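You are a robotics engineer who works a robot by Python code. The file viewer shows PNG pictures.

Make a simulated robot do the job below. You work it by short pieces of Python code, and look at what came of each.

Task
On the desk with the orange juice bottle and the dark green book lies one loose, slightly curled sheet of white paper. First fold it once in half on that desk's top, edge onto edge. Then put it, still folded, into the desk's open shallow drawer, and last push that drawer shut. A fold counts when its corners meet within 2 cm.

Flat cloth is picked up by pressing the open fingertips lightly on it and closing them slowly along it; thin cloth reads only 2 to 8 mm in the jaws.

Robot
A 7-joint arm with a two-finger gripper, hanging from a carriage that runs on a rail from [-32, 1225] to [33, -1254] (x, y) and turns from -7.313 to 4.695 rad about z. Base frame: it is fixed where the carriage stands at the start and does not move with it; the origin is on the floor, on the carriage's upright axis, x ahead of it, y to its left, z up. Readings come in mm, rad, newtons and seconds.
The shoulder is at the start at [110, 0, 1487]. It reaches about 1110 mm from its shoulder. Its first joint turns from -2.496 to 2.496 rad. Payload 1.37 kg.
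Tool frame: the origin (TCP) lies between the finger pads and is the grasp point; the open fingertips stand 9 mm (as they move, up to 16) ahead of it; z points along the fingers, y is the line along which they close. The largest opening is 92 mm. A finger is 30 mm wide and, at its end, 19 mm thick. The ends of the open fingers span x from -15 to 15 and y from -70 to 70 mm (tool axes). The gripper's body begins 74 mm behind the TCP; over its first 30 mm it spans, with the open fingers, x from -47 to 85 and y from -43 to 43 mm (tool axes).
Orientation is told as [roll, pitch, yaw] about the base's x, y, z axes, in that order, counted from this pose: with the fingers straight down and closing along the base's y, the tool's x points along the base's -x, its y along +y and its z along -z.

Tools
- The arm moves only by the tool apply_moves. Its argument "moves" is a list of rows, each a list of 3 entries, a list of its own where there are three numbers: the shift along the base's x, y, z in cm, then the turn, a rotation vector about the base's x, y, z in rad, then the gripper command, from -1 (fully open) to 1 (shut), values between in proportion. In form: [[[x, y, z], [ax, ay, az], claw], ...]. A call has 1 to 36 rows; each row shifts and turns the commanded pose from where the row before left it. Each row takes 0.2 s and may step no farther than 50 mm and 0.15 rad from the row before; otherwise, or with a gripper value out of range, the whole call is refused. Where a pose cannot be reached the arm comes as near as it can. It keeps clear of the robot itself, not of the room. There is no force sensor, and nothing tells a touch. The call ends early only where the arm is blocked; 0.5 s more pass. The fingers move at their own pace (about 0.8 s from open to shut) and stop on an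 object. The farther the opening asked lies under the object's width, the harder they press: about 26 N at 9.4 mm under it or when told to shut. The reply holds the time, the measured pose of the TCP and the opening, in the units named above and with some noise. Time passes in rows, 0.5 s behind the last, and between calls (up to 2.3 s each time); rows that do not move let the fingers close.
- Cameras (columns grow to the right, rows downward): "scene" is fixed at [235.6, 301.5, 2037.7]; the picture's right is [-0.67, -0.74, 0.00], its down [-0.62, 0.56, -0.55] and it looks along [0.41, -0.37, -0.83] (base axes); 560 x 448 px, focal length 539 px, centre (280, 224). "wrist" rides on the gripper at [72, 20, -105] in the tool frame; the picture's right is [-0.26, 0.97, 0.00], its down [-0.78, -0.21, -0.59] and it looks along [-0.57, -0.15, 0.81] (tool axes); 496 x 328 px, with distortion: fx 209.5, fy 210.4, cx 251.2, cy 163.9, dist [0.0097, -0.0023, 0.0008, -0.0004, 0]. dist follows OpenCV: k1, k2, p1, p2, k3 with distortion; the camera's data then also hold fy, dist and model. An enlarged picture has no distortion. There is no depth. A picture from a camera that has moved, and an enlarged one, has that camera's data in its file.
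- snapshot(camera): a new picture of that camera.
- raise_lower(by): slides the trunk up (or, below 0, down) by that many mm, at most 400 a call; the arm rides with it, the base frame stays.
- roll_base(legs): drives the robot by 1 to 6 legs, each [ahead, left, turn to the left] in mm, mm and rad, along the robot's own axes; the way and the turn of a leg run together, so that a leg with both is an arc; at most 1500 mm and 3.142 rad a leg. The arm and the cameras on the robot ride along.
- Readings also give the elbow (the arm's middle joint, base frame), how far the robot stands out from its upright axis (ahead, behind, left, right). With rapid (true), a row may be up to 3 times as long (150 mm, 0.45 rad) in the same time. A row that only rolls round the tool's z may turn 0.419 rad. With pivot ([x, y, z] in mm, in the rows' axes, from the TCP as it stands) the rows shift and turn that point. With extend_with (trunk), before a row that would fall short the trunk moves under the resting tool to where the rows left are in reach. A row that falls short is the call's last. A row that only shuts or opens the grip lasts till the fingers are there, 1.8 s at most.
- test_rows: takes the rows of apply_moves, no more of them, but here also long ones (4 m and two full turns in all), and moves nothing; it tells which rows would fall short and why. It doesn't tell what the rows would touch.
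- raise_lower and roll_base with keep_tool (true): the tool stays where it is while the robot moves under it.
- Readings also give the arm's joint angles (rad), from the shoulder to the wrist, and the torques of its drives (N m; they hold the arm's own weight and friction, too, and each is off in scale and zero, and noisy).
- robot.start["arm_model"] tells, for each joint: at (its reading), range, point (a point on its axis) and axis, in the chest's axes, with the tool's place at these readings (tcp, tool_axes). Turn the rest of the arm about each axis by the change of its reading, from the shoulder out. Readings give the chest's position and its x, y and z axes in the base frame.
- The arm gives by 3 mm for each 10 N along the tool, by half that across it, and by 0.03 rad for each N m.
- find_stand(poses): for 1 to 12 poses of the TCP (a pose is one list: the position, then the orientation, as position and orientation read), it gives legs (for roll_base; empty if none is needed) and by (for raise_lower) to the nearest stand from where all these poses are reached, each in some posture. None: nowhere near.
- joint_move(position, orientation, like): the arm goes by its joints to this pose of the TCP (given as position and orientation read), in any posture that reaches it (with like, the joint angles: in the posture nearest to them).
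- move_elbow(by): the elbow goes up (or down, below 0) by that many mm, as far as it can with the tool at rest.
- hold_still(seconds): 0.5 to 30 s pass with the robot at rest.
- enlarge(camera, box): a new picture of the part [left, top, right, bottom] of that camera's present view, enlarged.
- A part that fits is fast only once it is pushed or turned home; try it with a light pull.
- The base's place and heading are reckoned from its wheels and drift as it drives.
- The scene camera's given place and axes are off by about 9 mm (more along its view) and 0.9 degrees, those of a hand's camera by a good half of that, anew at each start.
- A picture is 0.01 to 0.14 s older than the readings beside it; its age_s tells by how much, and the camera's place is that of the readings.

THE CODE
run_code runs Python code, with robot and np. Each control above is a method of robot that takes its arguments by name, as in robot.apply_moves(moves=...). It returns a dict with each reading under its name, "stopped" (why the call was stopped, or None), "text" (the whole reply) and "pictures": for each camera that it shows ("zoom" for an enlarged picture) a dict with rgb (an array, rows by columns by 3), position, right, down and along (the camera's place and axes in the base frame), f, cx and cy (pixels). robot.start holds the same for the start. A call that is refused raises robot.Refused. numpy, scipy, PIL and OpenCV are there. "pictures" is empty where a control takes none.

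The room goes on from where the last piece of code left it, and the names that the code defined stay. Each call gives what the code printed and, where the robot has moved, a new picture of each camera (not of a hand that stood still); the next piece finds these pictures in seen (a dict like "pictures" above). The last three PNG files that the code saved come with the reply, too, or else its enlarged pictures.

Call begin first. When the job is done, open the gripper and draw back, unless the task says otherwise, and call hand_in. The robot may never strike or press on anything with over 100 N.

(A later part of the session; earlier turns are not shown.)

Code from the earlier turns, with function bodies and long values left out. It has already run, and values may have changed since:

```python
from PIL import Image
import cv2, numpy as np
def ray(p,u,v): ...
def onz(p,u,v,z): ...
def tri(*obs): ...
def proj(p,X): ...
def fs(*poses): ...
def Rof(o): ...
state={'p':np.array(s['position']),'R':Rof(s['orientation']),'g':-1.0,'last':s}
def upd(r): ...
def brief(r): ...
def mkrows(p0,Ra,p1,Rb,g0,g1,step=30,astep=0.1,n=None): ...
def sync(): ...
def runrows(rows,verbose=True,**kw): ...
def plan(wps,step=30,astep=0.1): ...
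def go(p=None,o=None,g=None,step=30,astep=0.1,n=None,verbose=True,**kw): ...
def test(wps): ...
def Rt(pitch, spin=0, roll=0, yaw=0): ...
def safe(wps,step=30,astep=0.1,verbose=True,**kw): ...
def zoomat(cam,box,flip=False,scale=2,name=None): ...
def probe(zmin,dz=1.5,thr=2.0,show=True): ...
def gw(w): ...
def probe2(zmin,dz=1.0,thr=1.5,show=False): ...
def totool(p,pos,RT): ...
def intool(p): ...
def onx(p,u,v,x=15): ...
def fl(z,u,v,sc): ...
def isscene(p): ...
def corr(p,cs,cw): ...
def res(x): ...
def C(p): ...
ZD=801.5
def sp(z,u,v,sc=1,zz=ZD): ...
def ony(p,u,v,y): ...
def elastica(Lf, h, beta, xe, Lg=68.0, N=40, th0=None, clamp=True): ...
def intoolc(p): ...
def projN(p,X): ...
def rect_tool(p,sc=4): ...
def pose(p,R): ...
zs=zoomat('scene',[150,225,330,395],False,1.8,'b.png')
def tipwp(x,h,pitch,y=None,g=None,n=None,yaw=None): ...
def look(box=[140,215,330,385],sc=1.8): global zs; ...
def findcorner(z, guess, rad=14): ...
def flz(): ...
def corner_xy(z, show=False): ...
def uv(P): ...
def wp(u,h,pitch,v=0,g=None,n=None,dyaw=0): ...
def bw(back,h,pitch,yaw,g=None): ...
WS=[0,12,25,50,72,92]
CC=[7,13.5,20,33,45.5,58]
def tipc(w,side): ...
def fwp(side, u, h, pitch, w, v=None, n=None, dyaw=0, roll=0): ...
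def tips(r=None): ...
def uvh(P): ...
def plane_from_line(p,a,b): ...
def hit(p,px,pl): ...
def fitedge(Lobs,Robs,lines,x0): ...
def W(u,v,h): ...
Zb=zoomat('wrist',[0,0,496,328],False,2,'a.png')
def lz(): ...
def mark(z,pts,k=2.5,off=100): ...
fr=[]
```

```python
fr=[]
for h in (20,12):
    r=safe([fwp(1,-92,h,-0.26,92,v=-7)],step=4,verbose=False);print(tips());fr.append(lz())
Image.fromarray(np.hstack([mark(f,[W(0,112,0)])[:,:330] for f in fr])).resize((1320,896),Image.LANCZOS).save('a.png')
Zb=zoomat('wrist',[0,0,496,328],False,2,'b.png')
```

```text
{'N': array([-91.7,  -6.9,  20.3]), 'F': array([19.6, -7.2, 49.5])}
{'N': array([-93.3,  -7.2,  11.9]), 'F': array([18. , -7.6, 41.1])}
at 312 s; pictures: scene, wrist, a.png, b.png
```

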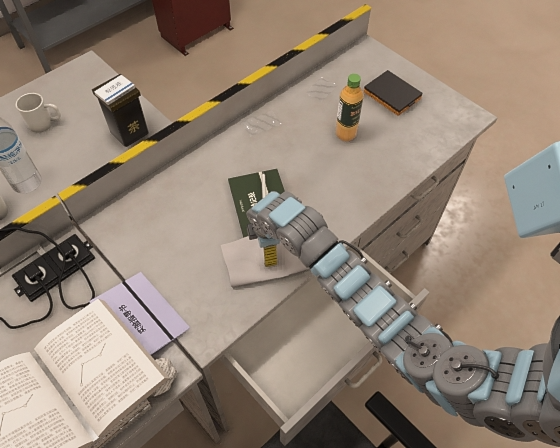

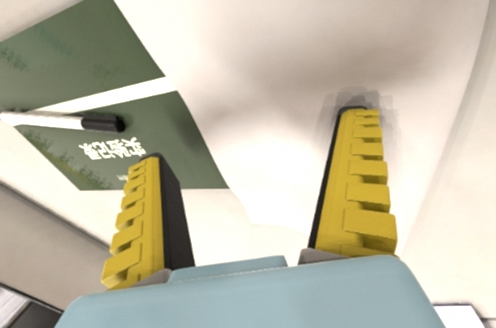

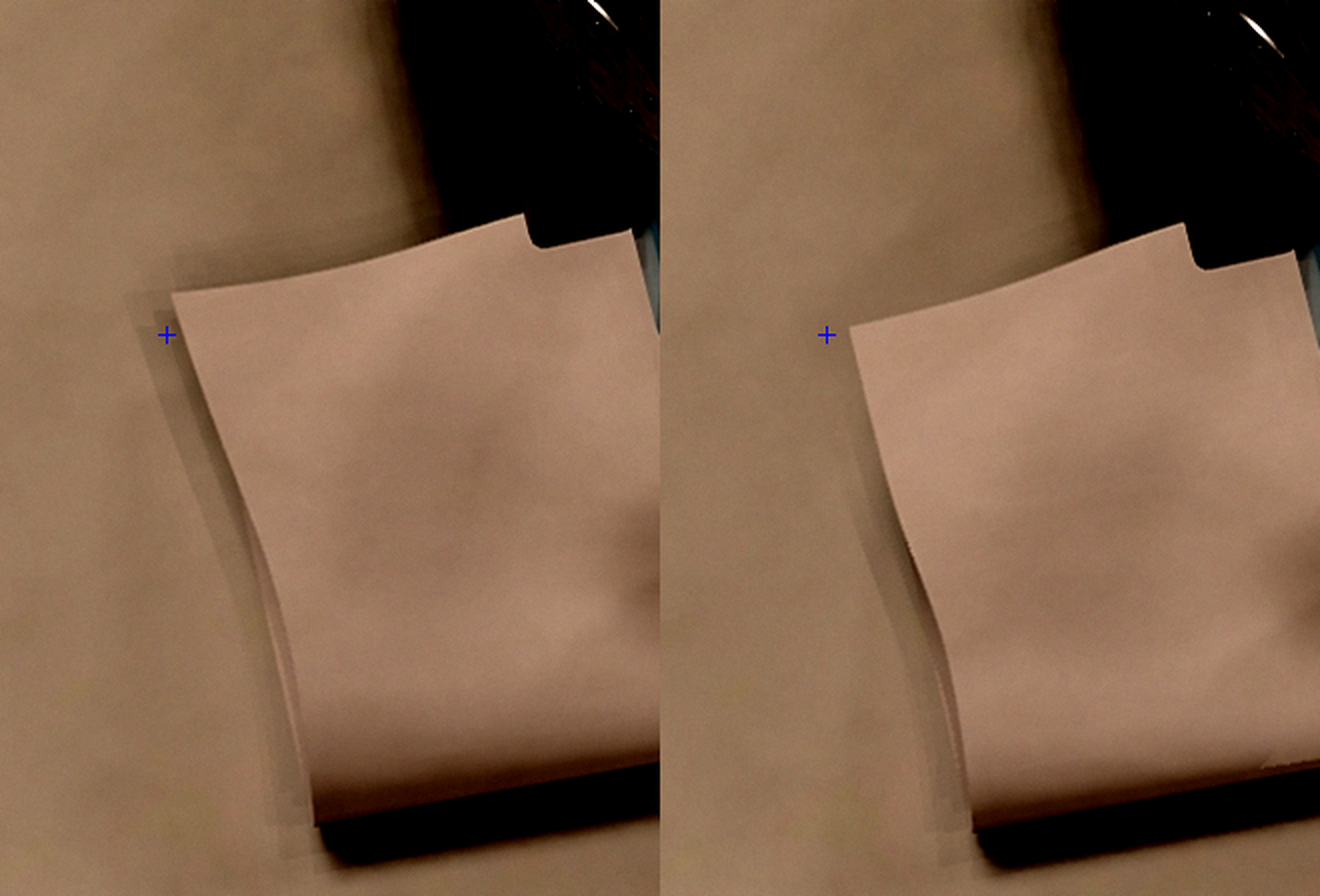

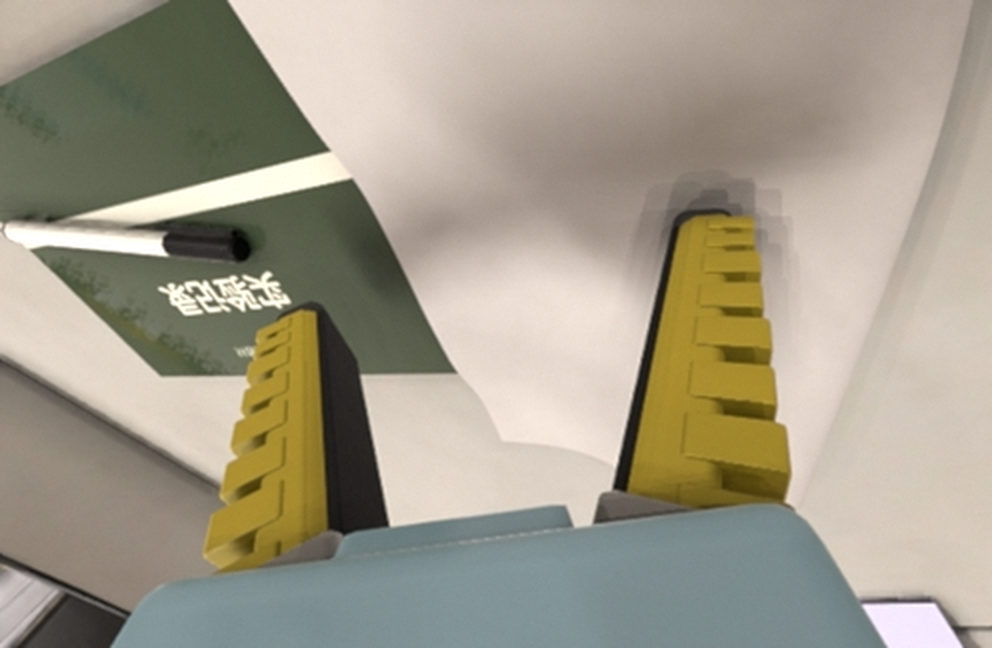

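```python
zl=fr[-1]
print('Lcorner',tri((C(zl),190/2,327/2),(C(Zb),501/2,440/2)),uvh(tri((C(zl),190/2,327/2),(C(Zb),501/2,440/2))[0]))
for h in (5,12,20):
    print(h,[uvh(sp(Zb,*c,2,ZD+h)) for c in ((232,2),(332,152),(400,270),(456,373),(501,440))],'scene',uvh(sp(zl,524,223,2,ZD+h)))
print('book left edge in wrist',uvh(sp(Zb,162,376,2,ZD+11.5)),uvh(sp(Zb,456,373,2,ZD+11.5)))
print('sil',uvh(sp(zl,315,830,2,ZD+12)),uvh(sp(zl,658,760,2,ZD+12)))
look([215,200,345,304])
```

```text
Lcorner (array([894.5, -64.8, 800.7]), [0.0, 0.0]) [  0.9 106.3  -0.8]
5 [array([ 24.2, -98.9,   5. ]), array([ 15.3, -55.4,   5. ]), array([10.3, -8.6,  5. ]), array([ 6. , 48.4,  5. ]), array([-2.8, 98.2,  5. ])] scene [ 4.9 28.6  5. ]
12 [array([ 18.2, -97.6,  12. ]), array([  9.8, -56.6,  12. ]), array([  5.1, -12.4,  12. ]), array([ 1. , 41.5, 12. ]), array([-7.3, 88.5, 12. ])] scene [ 0.6 29.2 12. ]
20 [array([ 11.3, -96.1,  20. ]), array([  3.5, -57.9,  20. ]), array([ -0.9, -16.7,  20. ]), array([-4.7, 33.5, 20. ]), array([-12.5,  77.4,  20. ])] scene [-4.3 30.  20. ]
book left edge in wrist [202.8  41.9  11.5] [ 1.4 41.9 11.5]
sil [-134.7  105.5   12. ] [-137.1   31.7   12. ]
at 312 s; pictures: b.png
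```

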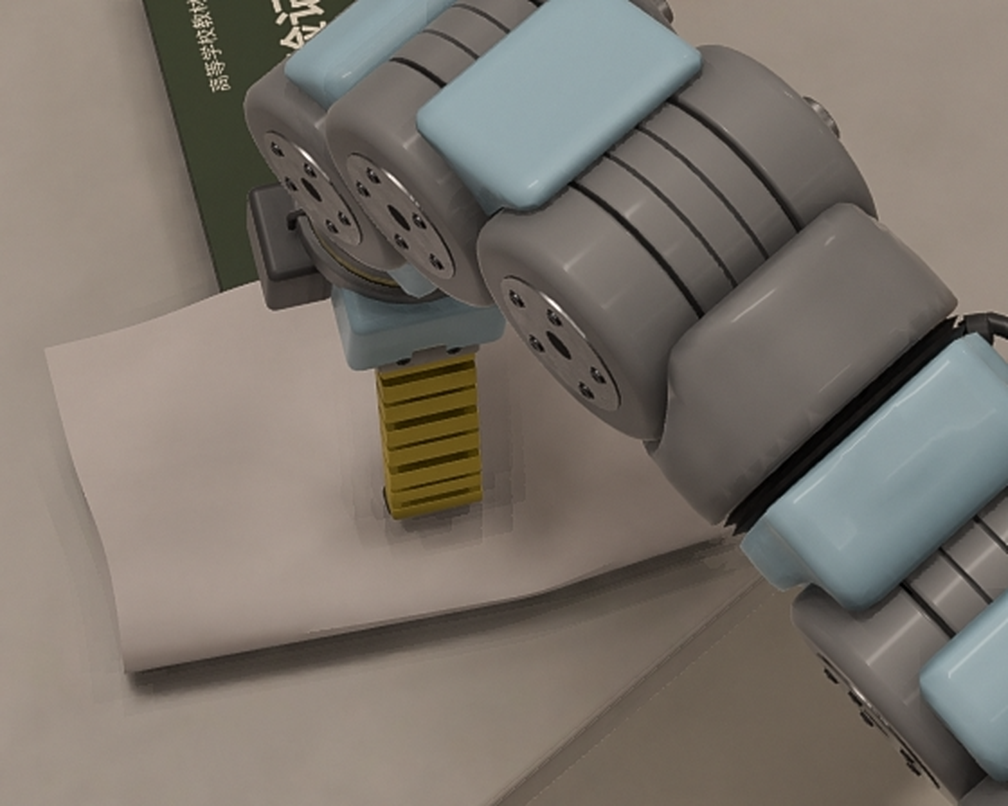

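```python
for c in ((127,671),(300,640),(420,613),(540,594),(640,565),(720,540)): print(uvh(sp(zs,*c,1.8,ZD+14)))
views=[]
for pt in (-0.26,-0.55):
    r=safe([fwp(1,-92.5,13,pt,92,v=-7,roll=-0.16)],step=5,astep=0.04,verbose=False);print(tips())
    views.append(robot.enlarge(camera='wrist',box=[0,0,496,328])['pictures']['zoom'])
Image.fromarray(np.vstack([v['rgb'] for v in views])).resize((992,1312),Image.LANCZOS).save('a.png')
```

```text
[-135.4  104.9   14. ]
[-138.8   47.6   14. ]
[-139.2    7.1   14. ]
[-142.4  -32.9   14. ]
[-140.5  -67.8   14. ]
[-138.2  -96.1   14. ]
{'N': array([-92.3,  -8.7,  13.4]), 'F': array([19.1, -4.2, 42. ])}
{'N': array([-91.9,  -7.5,  13.2]), 'F': array([ 6.7,  2.1, 72. ])}
at 316 s; pictures: scene, wrist, a.png
```

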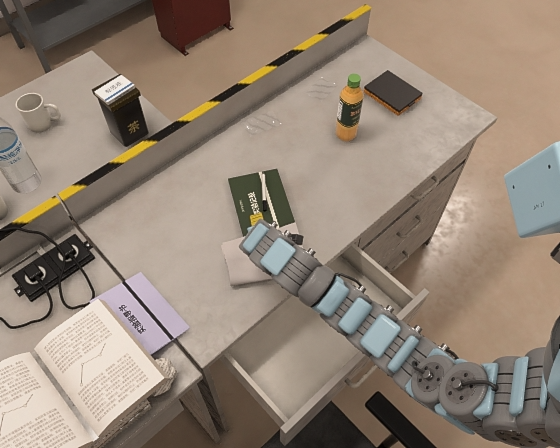

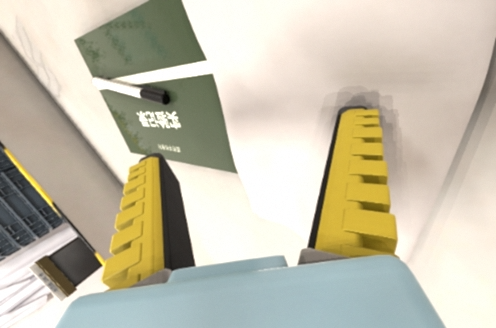

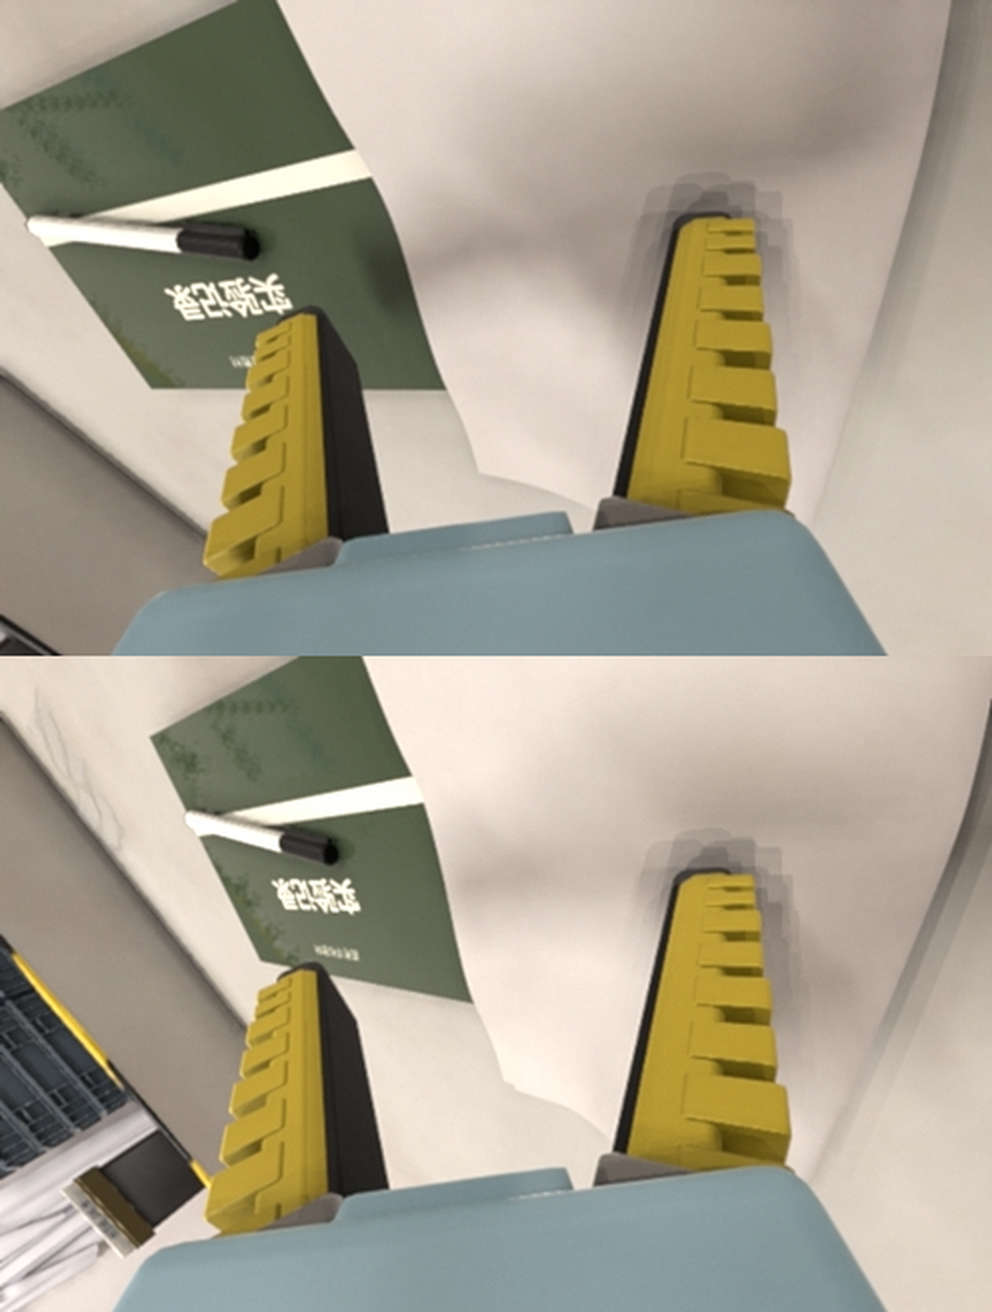

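```python
e1=[(277,1),(356,150),(372,178),(396,232),(412,300),(444,390),(480,472)]
e2=[(362,657),(412,776),(424,803),(442,880),(471,1002),(503,1081)]
def edge3d(pa,ea,pb,eb):
    out=[]
    for q in eb:
        best=None
        for a,b in zip(ea[:-1],ea[1:]):
            for t in np.linspace(-0.3 if a==ea[0] else 0,1,60):
                px=np.array(a)+(np.array(b)-a)*t
                X,er=tri((pa,*px),(pb,*q))
                o,d=ray(pa,*px);er=np.linalg.norm(np.cross(X-o,d))
                if best is None or er<best[0]: best=(er,X)
        out.append(np.r_[uvh(best[1]),best[0]])
    return np.array(out)
print(edge3d(C(views[0]),[(a/2,b/2) for a,b in e1],C(views[1]),[(a/2,(b-656)/2) for a,b in e2]))
print('check pen tip',uvh(tri((C(views[0]),254/2,244/2),(C(views[1]),334/2,(852-656)/2))[0]),'book corner',uvh(tri((C(views[0]),150/2,388/2),(C(views[1]),260/2,(960-656)/2))[0]))
```

```text
[[ 10.6 -93.8  18.7   0.1]
 [  6.4 -56.9  13.8   0. ]
 [  5.  -47.1  12.5   0. ]
 [  0.9 -18.3  17.2   0.1]
 [  4.   42.4  14.6   0.1]
 [ 14.4 115.   -7.1   0.1]]
check pen tip [ 71.2 -31.6  12.7] book corner [228.1  50.6   4.5]
at 316 s; pictures: none, as the robot has not moved
```

```python
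r=safe([fwp(1,-92.5,14,-0.26,92,v=-7)],step=5,astep=0.04,verbose=False)
r=safe([fwp(1,-98,14,-0.26,92,v=-8,dyaw=-0.03)],step=2,astep=0.01);print(tips())
zl=lz();Image.fromarray(mark(zl,[W(0,112,0)])).resize((1120,896),Image.LANCZOS).save('a.png')
Zb=zoomat('wrist',[0,0,496,328],False,2,'b.png')
```

```text
t 319.5 pos [802.9, -149.8, 839.2] ori [-0.264, -0.005, 1.08] w 92.1 stop None
   q [-0.332, 0.283, 0.241, 0.26, 0.194, -0.567, -1.033] tau [1.07, 15.12, 3.62, 5.64, -0.44, 0.25, -0.03] elbow [518.0, -131.3, 1058.7] trunk [-257.0, 324.0]
{'N': array([-97.6,  -9.2,  13.5]), 'F': array([ 13.5, -12.3,  43.5])}
at 320 s; pictures: scene, wrist, a.png, b.png
```

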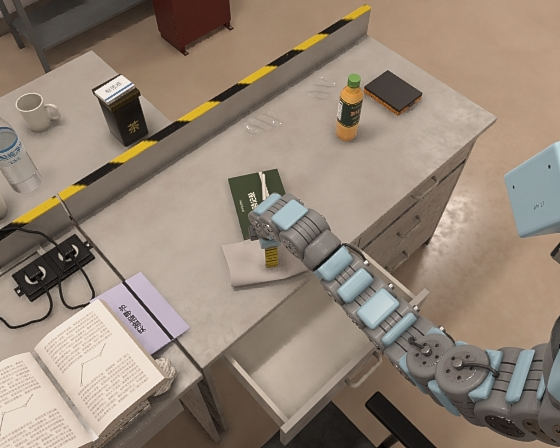

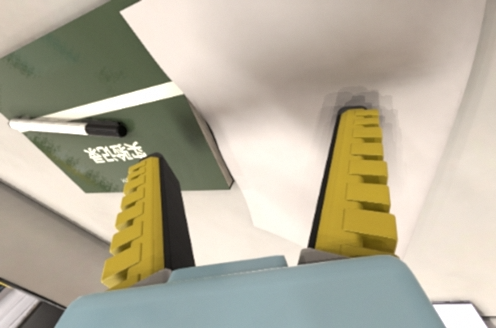

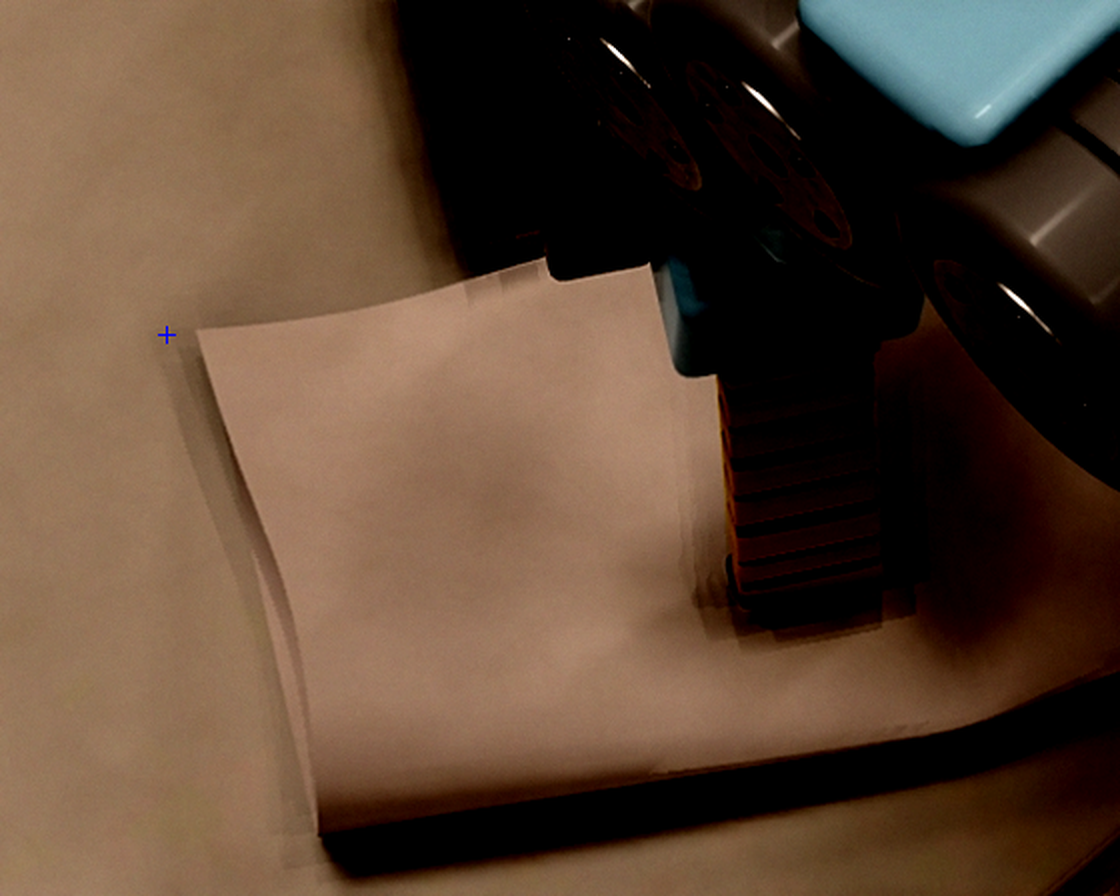

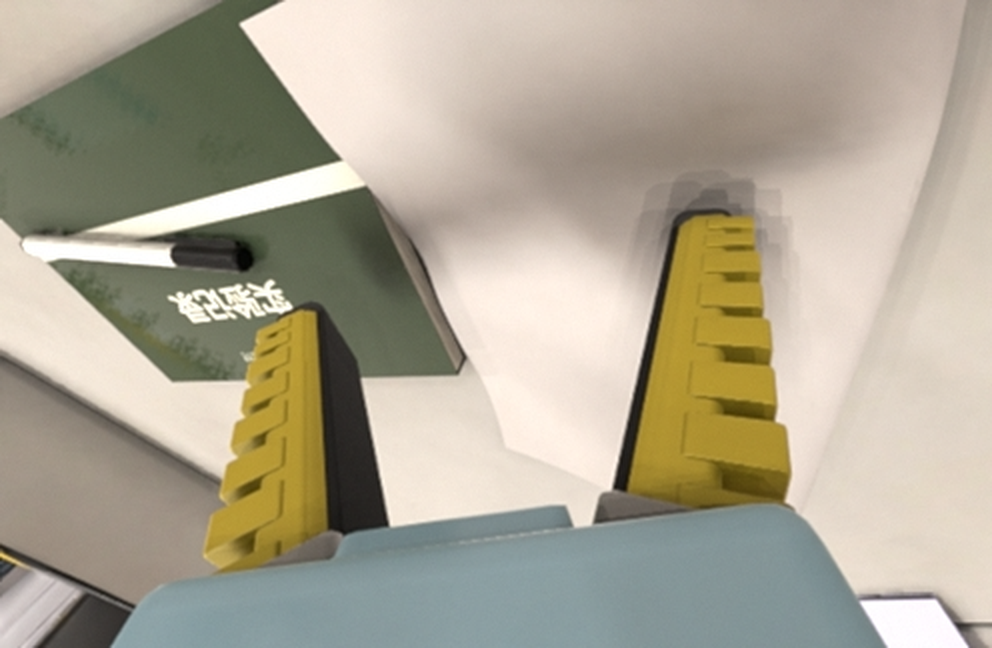

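```python
X,er=tri((C(zl),197/2,330/2),(C(Zb),506/2,448/2));print('L',uvh(X),er)
for h in (12,20,30,40): print(h,uvh(sp(Zb,241,22,2,ZD+h)),uvh(sp(Zb,340,160,2,ZD+h)),uvh(sp(Zb,283,1,2,ZD+h)))
for h in (0,4): print(h,uvh(sp(Zb,430,280,2,ZD+h)),uvh(sp(Zb,466,357,2,ZD+h)))
print('lower left edge',uvh(sp(zl,252,555,2,ZD+1)),uvh(sp(zl,290,720,2,ZD+3)))
```

```text
L [ -3.8 105.1   4.8] [0.0, 0.0]
12 [ 13.4 -99.3  12. ] [  4.  -58.6  12. ] [ -2.7 -99.4  12. ]
20 [  6.4 -97.9  20. ] [ -2.3 -60.   20. ] [ -8.7 -98.1  20. ]
30 [ -2.3 -96.3  30. ] [-10.3 -61.7  30. ] [-16.  -96.4  30. ]
40 [-11.  -94.6  40. ] [-18.2 -63.4  40. ] [-23.4 -94.7  40. ]
0 [-0.5 -3.3  0. ] [-1.1 40.7  0. ]
4 [-3.2 -5.6  4. ] [-3.8 37.1  4. ]
lower left edge [-60.5 104.6   1. ] [-103.2  105.     3. ]
at 320 s; pictures: none, as the robot has not moved
```

```python
DY=-0.015;VN=-8
def theta(w): return np.radians(np.interp(w,[0,25,50,72,92],[-24,-12,0,11,23]))
# rolling of N: its segment angle in the world (positive = tip swings toward -u)
def rollN(w,pt): return 6*((theta(w)+pt)-(theta(92)-0.26))
seq=[(92,-0.26,12),(75,-0.3,11),(58,-0.35,10),(45,-0.35,9),(33,-0.3,8),(33,-0.1,7),(33,0.02,6)]
ws=[fwp(1,-98+rollN(w,pt),h,pt,w,v=VN,dyaw=-0.03,n=3) for w,pt,h in seq]
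r=safe(ws);print(tips())
zl=lz();Image.fromarray(mark(zl,[W(0,112,0)])).resize((1120,896),Image.LANCZOS).save('a.png')
Zb=zoomat('wrist',[0,0,496,328],False,2,'b.png')
```

```text
t 324.7 pos [774.4, -134.2, 822.1] ori [0.018, -0.001, 1.076] w 34.5 stop None
   q [-0.283, 0.346, 0.208, 0.175, 0.22, -0.595, -1.112] tau [0.25, 16.46, 2.86, 4.51, 0.11, 0.12, 0.05] elbow [551.1, -131.7, 1091.5] trunk [-257.0, 324.0]
{'N': array([-100.1,   -8.8,    6.2]), 'F': array([-51.1, -10.3,   5.3])}
at 325 s; pictures: scene, wrist, a.png, b.png
```

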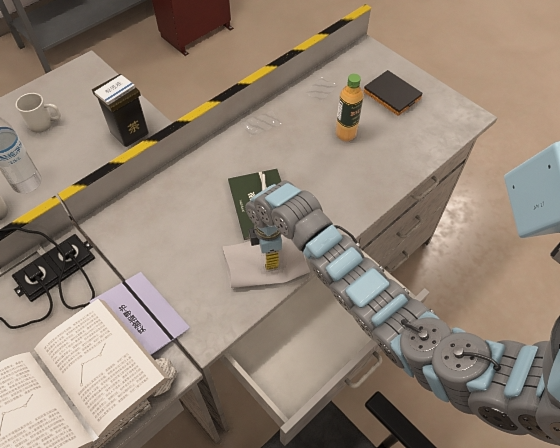

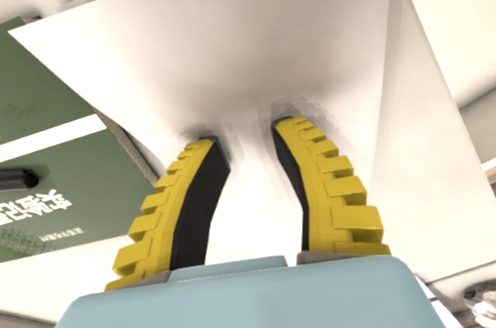

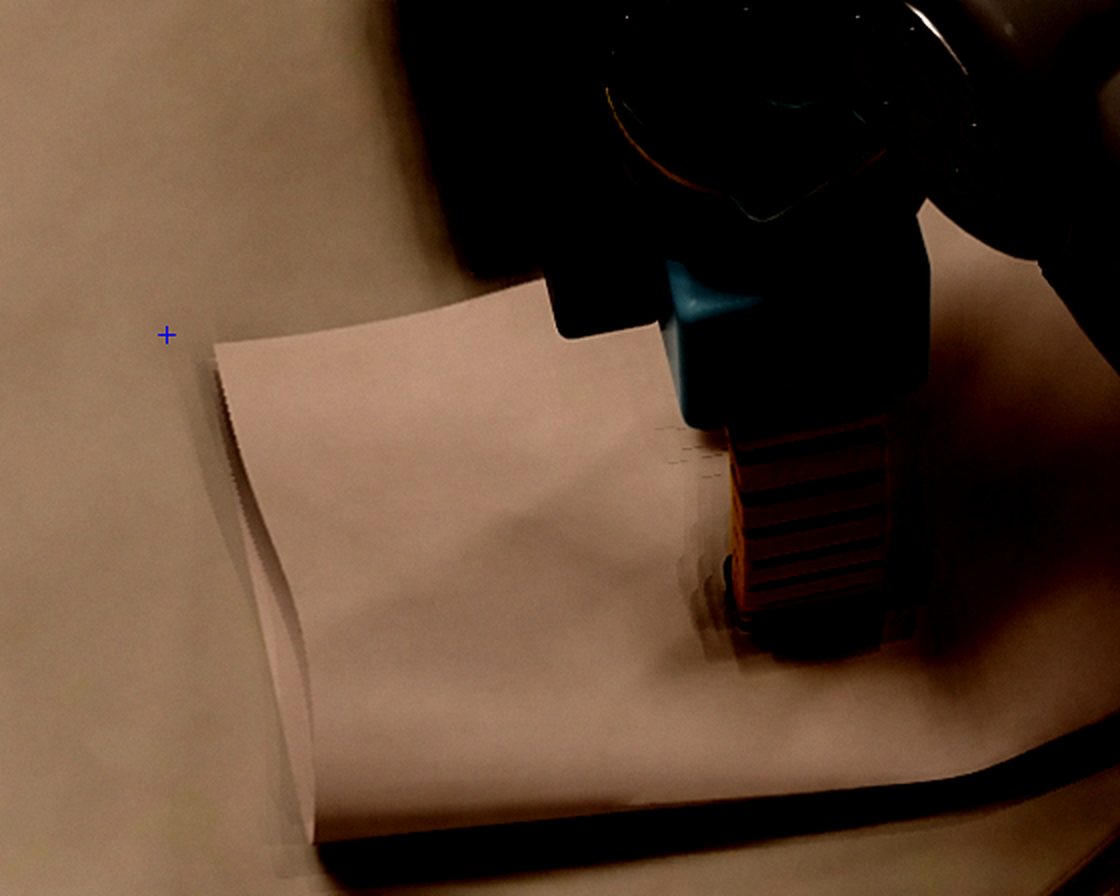

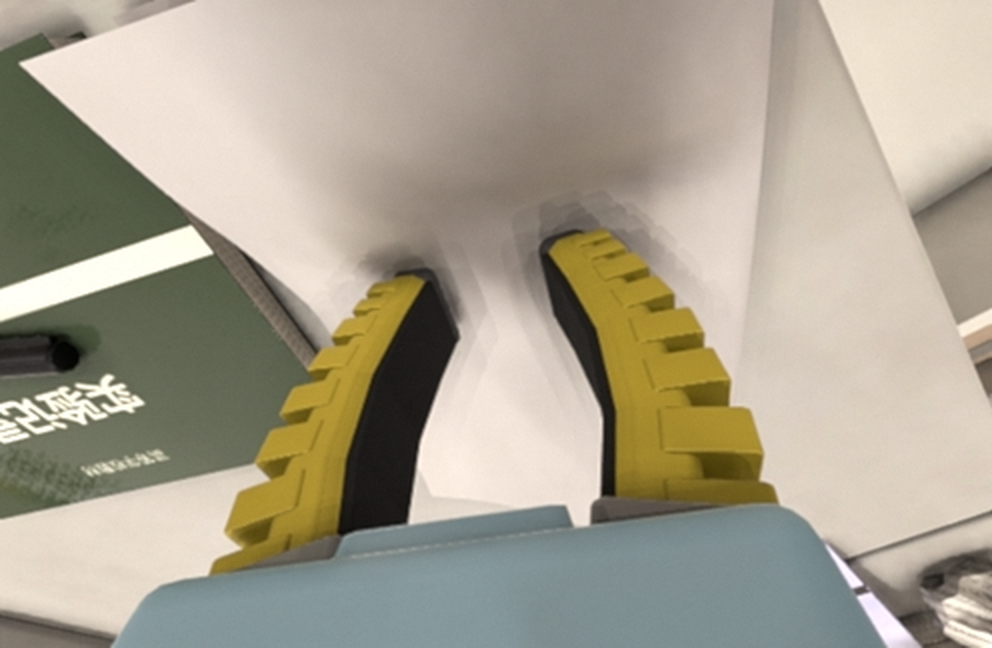

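```python
zq=robot.enlarge(camera='scene',box=[208,236,248,268])['pictures']['zoom']
im=np.clip((zq['rgb'].astype(float)-105)*3,0,255).astype(np.uint8)
Image.fromarray(im).resize((1120,896),Image.LANCZOS).save('a.png')
X,er=tri((C(zl),215/2,344/2),(C(Zb),431/2,496/2));print('L',uvh(X),er)
print(uvh(sp(zl,213,358,2,ZD)))
for h in (20,30,40,50): print(h,uvh(sp(Zb,19,63,2,ZD+h)))
print('edge mid',uvh(sp(Zb,330,335,2,ZD+2)),uvh(sp(Zb,250,258,2,ZD+4)))
for c in ((315,842),(630,805),(900,785),(975,770),(1118,715)): print(uvh(sp(zl,*c,2,ZD+8)))
```

```text
L [ -6.3 101.8   2.9] [0.7, 0.7]
[ -8.8 102.9   0. ]
20 [  2.5 -99.4  20. ]
30 [ -6.8 -97.4  30. ]
40 [-16.  -95.4  40. ]
50 [-25.3 -93.3  50. ]
edge mid [-9.6 -5.4  2. ] [ -2.9 -41.5   4. ]
[-135.5  105.9    8. ]
[-143.9   39.6    8. ]
[-153.9  -16.9    8. ]
[-154.6  -33.2    8. ]
[-149.7  -66.2    8. ]
at 325 s; pictures: a.png
```

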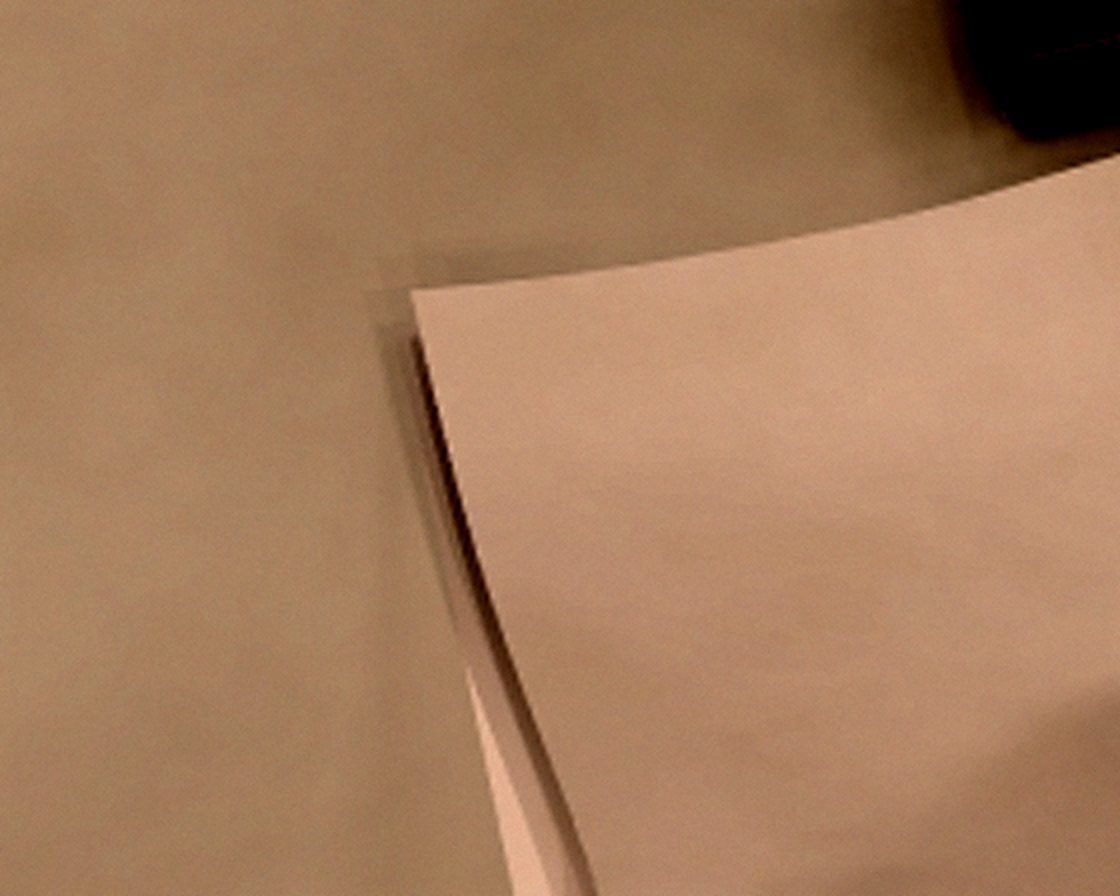

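```python
def tq(r=None):
    t=(r or state['last'])['joint torques'];return t[1]+t[3]
uF=-51.;VF=-9.5
r=safe([fwp(-1,uF,3.5,0.10,33,v=VF,dyaw=-0.03,n=3)]);print(tips())
L=probe2(state['p'][2]-7,show=True);print(tips())
```

```text
t 326.2 pos [775.2, -136.6, 822.6] ori [0.097, -0.004, 1.075] w 34.5 stop None
   q [-0.274, 0.403, 0.202, 0.087, 0.182, -0.557, -1.178] tau [0.21, 18.09, 1.83, 4.8, 0.17, 0.25, 0.06] elbow [577.8, -127.4, 1127.5] trunk [-257.0, 324.0]
{'N': array([-98.9, -10.5,   8.7]), 'F': array([-50.1, -12. ,   3.9])}
[821.2 821.5  16.3   4.5   2.3] 34.5
[820.2 821.5  15.7   4.1   2.1] 34.5
[819.2 820.9  15.7   4.7   1.9] 34.5
[818.2 818.9  15.    5.4   1.7] 34.5
[817.2 819.   13.1   1.5   1.6] 34.5
{'N': array([-99.1,  -8.1,   5.1]), 'F': array([-50.3,  -9.6,   0.3])}
at 329 s; pictures: scene, wrist
```

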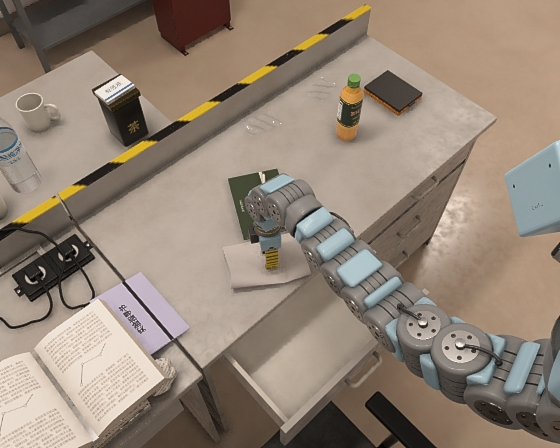

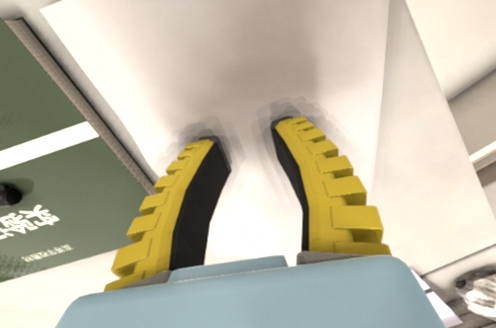

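```python
def cw(w): return np.interp(w,WS,CC)
def sweep(ws_,hN,hF=-1.6,u0=-51.,v=VF):
    out=[]
    for w,hn in zip(ws_,hN):
        pt=np.arcsin((hn-hF)/(2*cw(w)))
        u=u0-6*((theta(w)-pt)-(theta(33)-0.1))
        out+=[fwp(-1,u,hF,pt,w,v=v,dyaw=-0.03,n=1),(None,None,None,1)]
    return out
r=safe(sweep([38,43,48,53,58],[6,6,6,6,6]));print(tips())
look([215,215,345,319])
Zb=zoomat('wrist',[0,0,496,328],False,2,'a.png')
```

```text
t 331.1 pos [762.6, -128.2, 820.7] ori [0.1, -0.004, 1.072] w 58.4 stop None
   q [-0.473, 0.445, 0.323, 0.005, 0.178, -0.499, -1.258] tau [-0.07, 7.13, 0.67, -3.61, 0.21, -1.81, 0.02] elbow [576.4, -109.1, 1157.0] trunk [-257.0, 324.0]
{'N': array([-126.6,   -8.1,    8.3]), 'F': array([-52.4, -10.7,   0.9])}
at 331 s; pictures: scene, wrist, b.png, a.png
```

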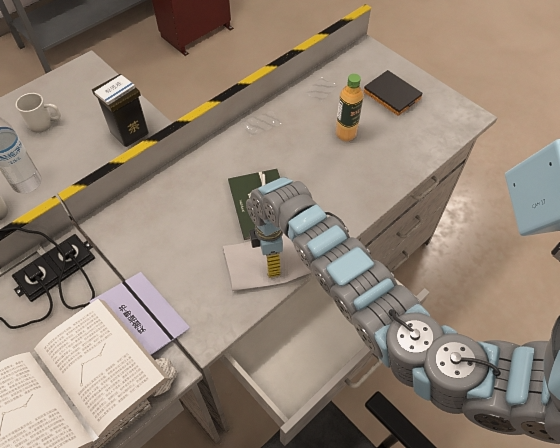

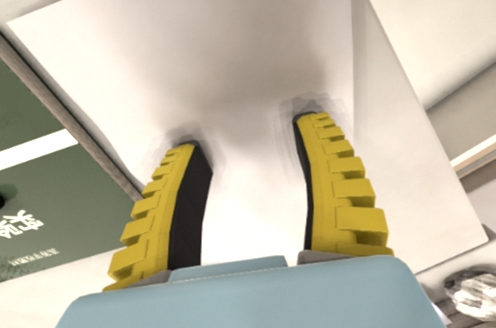

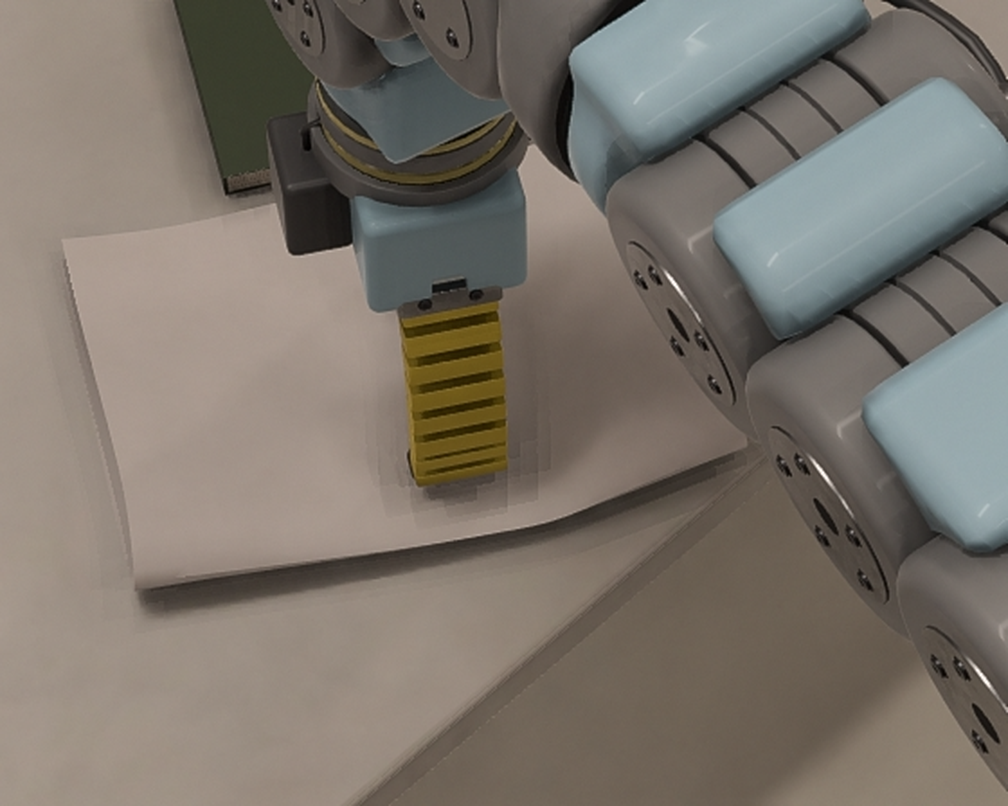

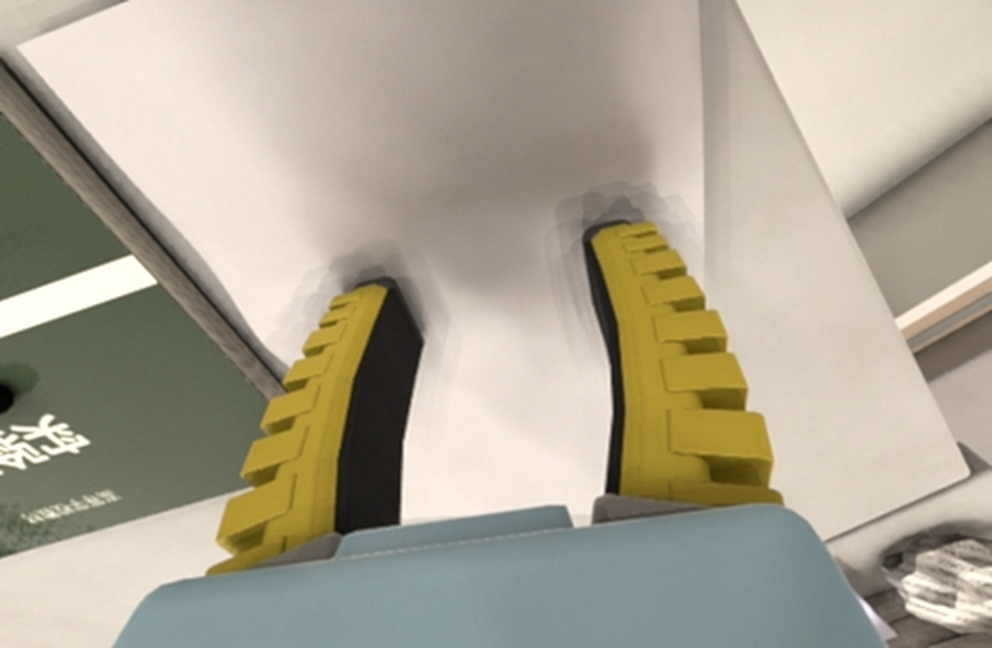

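```python
for c in ((137,590),(300,565),(420,546),(545,522),(745,447)): print(uvh(sp(zs,*c,1.8,ZD+7)))
print('L',uvh(sp(zs,62,239,1.8,ZD+5)),'R',[uvh(sp(Zb,18,45,2,ZD+h)) for h in (5,12,20)],'mid',uvh(sp(Zb,275,360,2,ZD+1)))
r=safe(sweep([63,68,73,78],[5.5,5,4,3],hF=-1.0));print(tips())
look([215,215,345,319])
Zb=zoomat('wrist',[0,0,496,328],False,2,'a.png')
```

```text
[-145.2  104.1    7. ]
[-149.9   50.6    7. ]
[-153.2   10.8    7. ]
[-155.2  -31.3    7. ]
[-145.3 -103.1    7. ]
L [ -6.8 101.2   5. ] R [array([  -7.9, -104.1,    5. ]), array([ -13.3, -102.7,   12. ]), array([ -19.4, -101. ,   20. ])] mid [-3.7 -6.4  1. ]
t 333.0 pos [752.3, -122.3, 816.8] ori [0.036, -0.003, 1.08] w 77.2 stop None
   q [-0.695, 0.445, 0.447, -0.019, 0.199, -0.461, -1.307] tau [-0.21, 6.22, 1.35, -3.79, 0.14, -2.09, 0.03] elbow [552.9, -81.7, 1161.5] trunk [-257.0, 324.0]
{'N': array([-148.9,   -7.5,    4.9]), 'F': array([-52.5, -10.1,   1.4])}
at 333 s; pictures: scene, wrist, b.png, a.png
```

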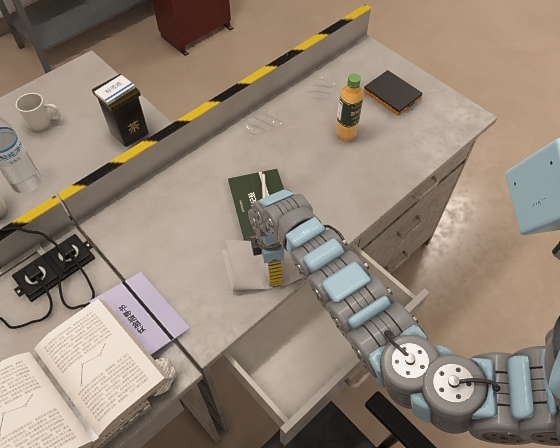

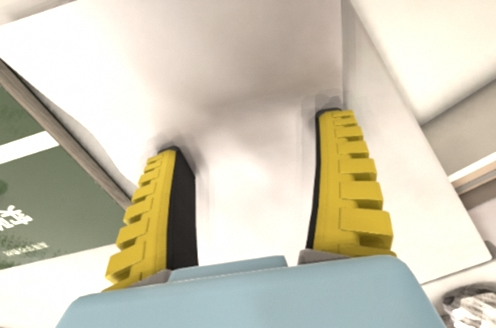

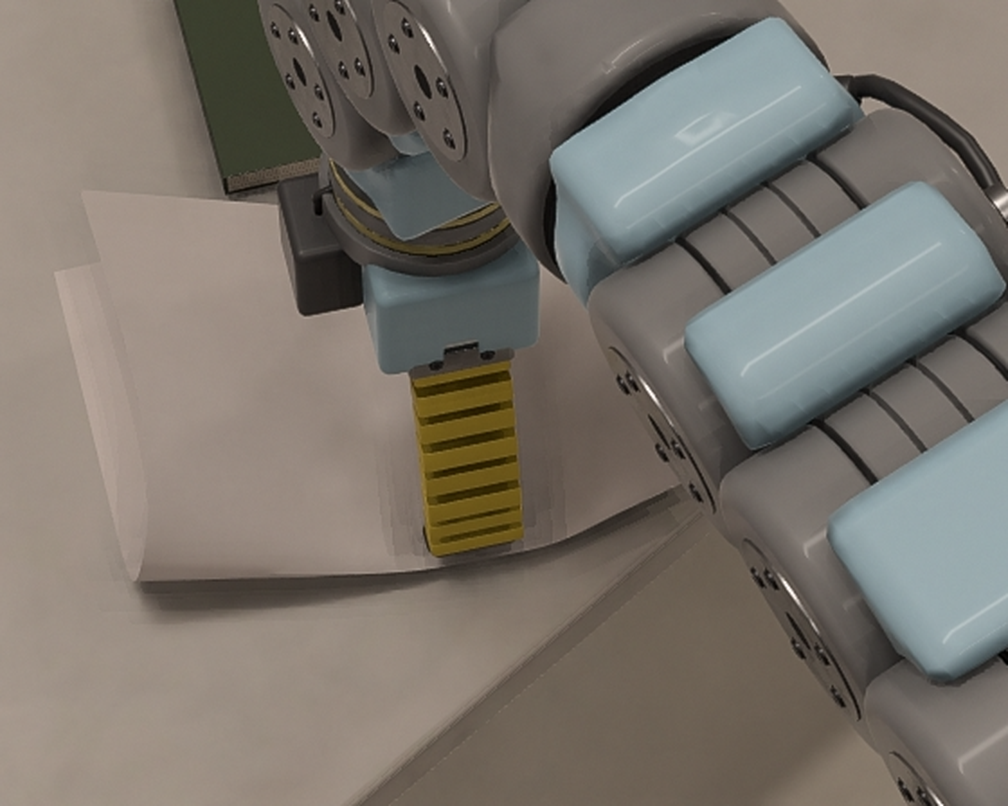

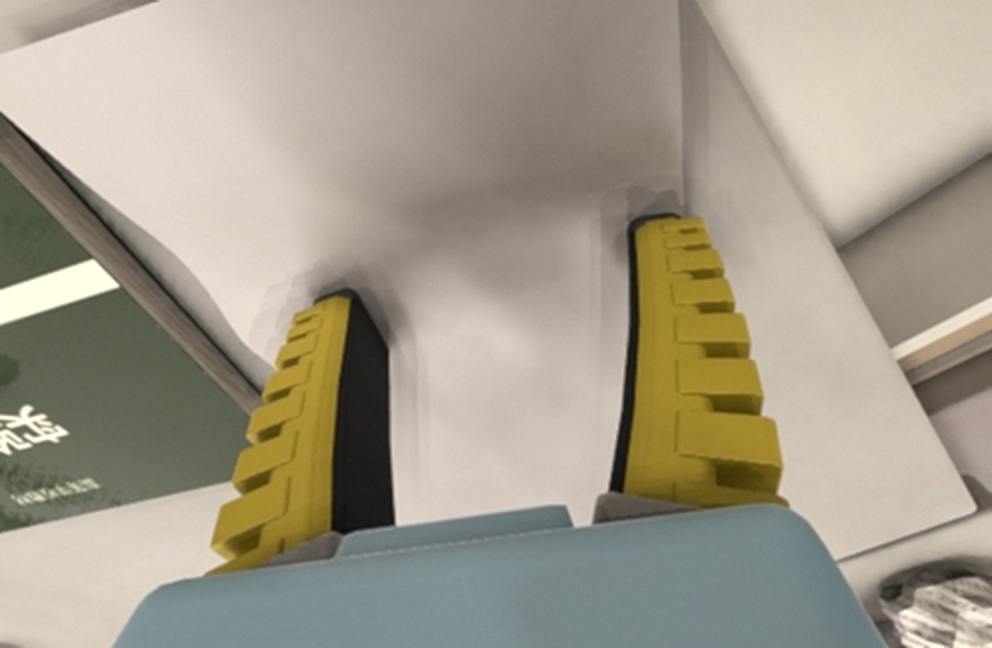

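```python
print('lower FL',uvh(sp(zs,55,271,1.8,ZD)),uvh(sp(zs,100,262,1.8,ZD)),'flap L',[uvh(sp(zs,82,190,1.8,ZD+h)) for h in (25,40)])
for c in ((140,580),(300,577),(440,568),(545,546),(670,492)): print(uvh(sp(zs,*c,1.8,ZD+3)))
print('mid edge',uvh(sp(Zb,262,362,2,ZD+1)),uvh(sp(Zb,205,295,2,ZD+1)))
```

```text
lower FL [-15.8 105.9   0. ] [-16.2  90.2   0. ] flap L [array([-1.6, 91.4, 25. ]), array([-10.9,  92. ,  40. ])]
[-139.9  102.3    3. ]
[-152.2   51.3    3. ]
[-160.8    6.     3. ]
[-161.8  -29.5    3. ]
[-153.1  -74.9    3. ]
mid edge [-11.   -4.3   1. ] [-10.9 -34.5   1. ]
at 333 s; pictures: none, as the robot has not moved
```

```python
r=safe(sweep([83],[2],hF=-0.8)+[fwp(1,-156,-1.0,-0.005,83,v=-7.5,dyaw=-0.03,n=2)]);print(tips())
r=safe([fwp(1,-156,-2.5,-0.025,83,v=-7.5,dyaw=-0.03,n=2),(None,None,None,3)]);print(tips())
look([215,215,345,319])
Zb=zoomat('wrist',[0,0,496,328],False,2,'a.png')
```

```text
t 334.2 pos [747.3, -120.7, 812.2] ori [-0.002, -0.003, 1.08] w 83.9 stop None
   q [-0.768, 0.45, 0.487, -0.037, 0.192, -0.435, -1.326] tau [0.97, 6.78, 2.7, -2.03, 0.13, 0.94, 0.03] elbow [547.1, -72.9, 1165.3] trunk [-257.0, 324.0]
{'N': array([-158.1,   -8.2,   -0.3]), 'F': array([-53.3, -11. ,  -0.1])}
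t 335.4 pos [748.9, -122.5, 814.5] ori [-0.015, -0.001, 1.079] w 84.0 stop None
   q [-0.782, 0.45, 0.496, -0.037, 0.187, -0.431, -1.323] tau [1.73, 3.82, 2.85, -2.15, -0.6, 0.42, -0.05] elbow [543.7, -70.9, 1165.6] trunk [-257.0, 324.0]
{'N': array([-155.9,   -9. ,    1.3]), 'F': array([-50.9, -12. ,   2.9])}
at 336 s; pictures: scene, wrist, b.png, a.png
```

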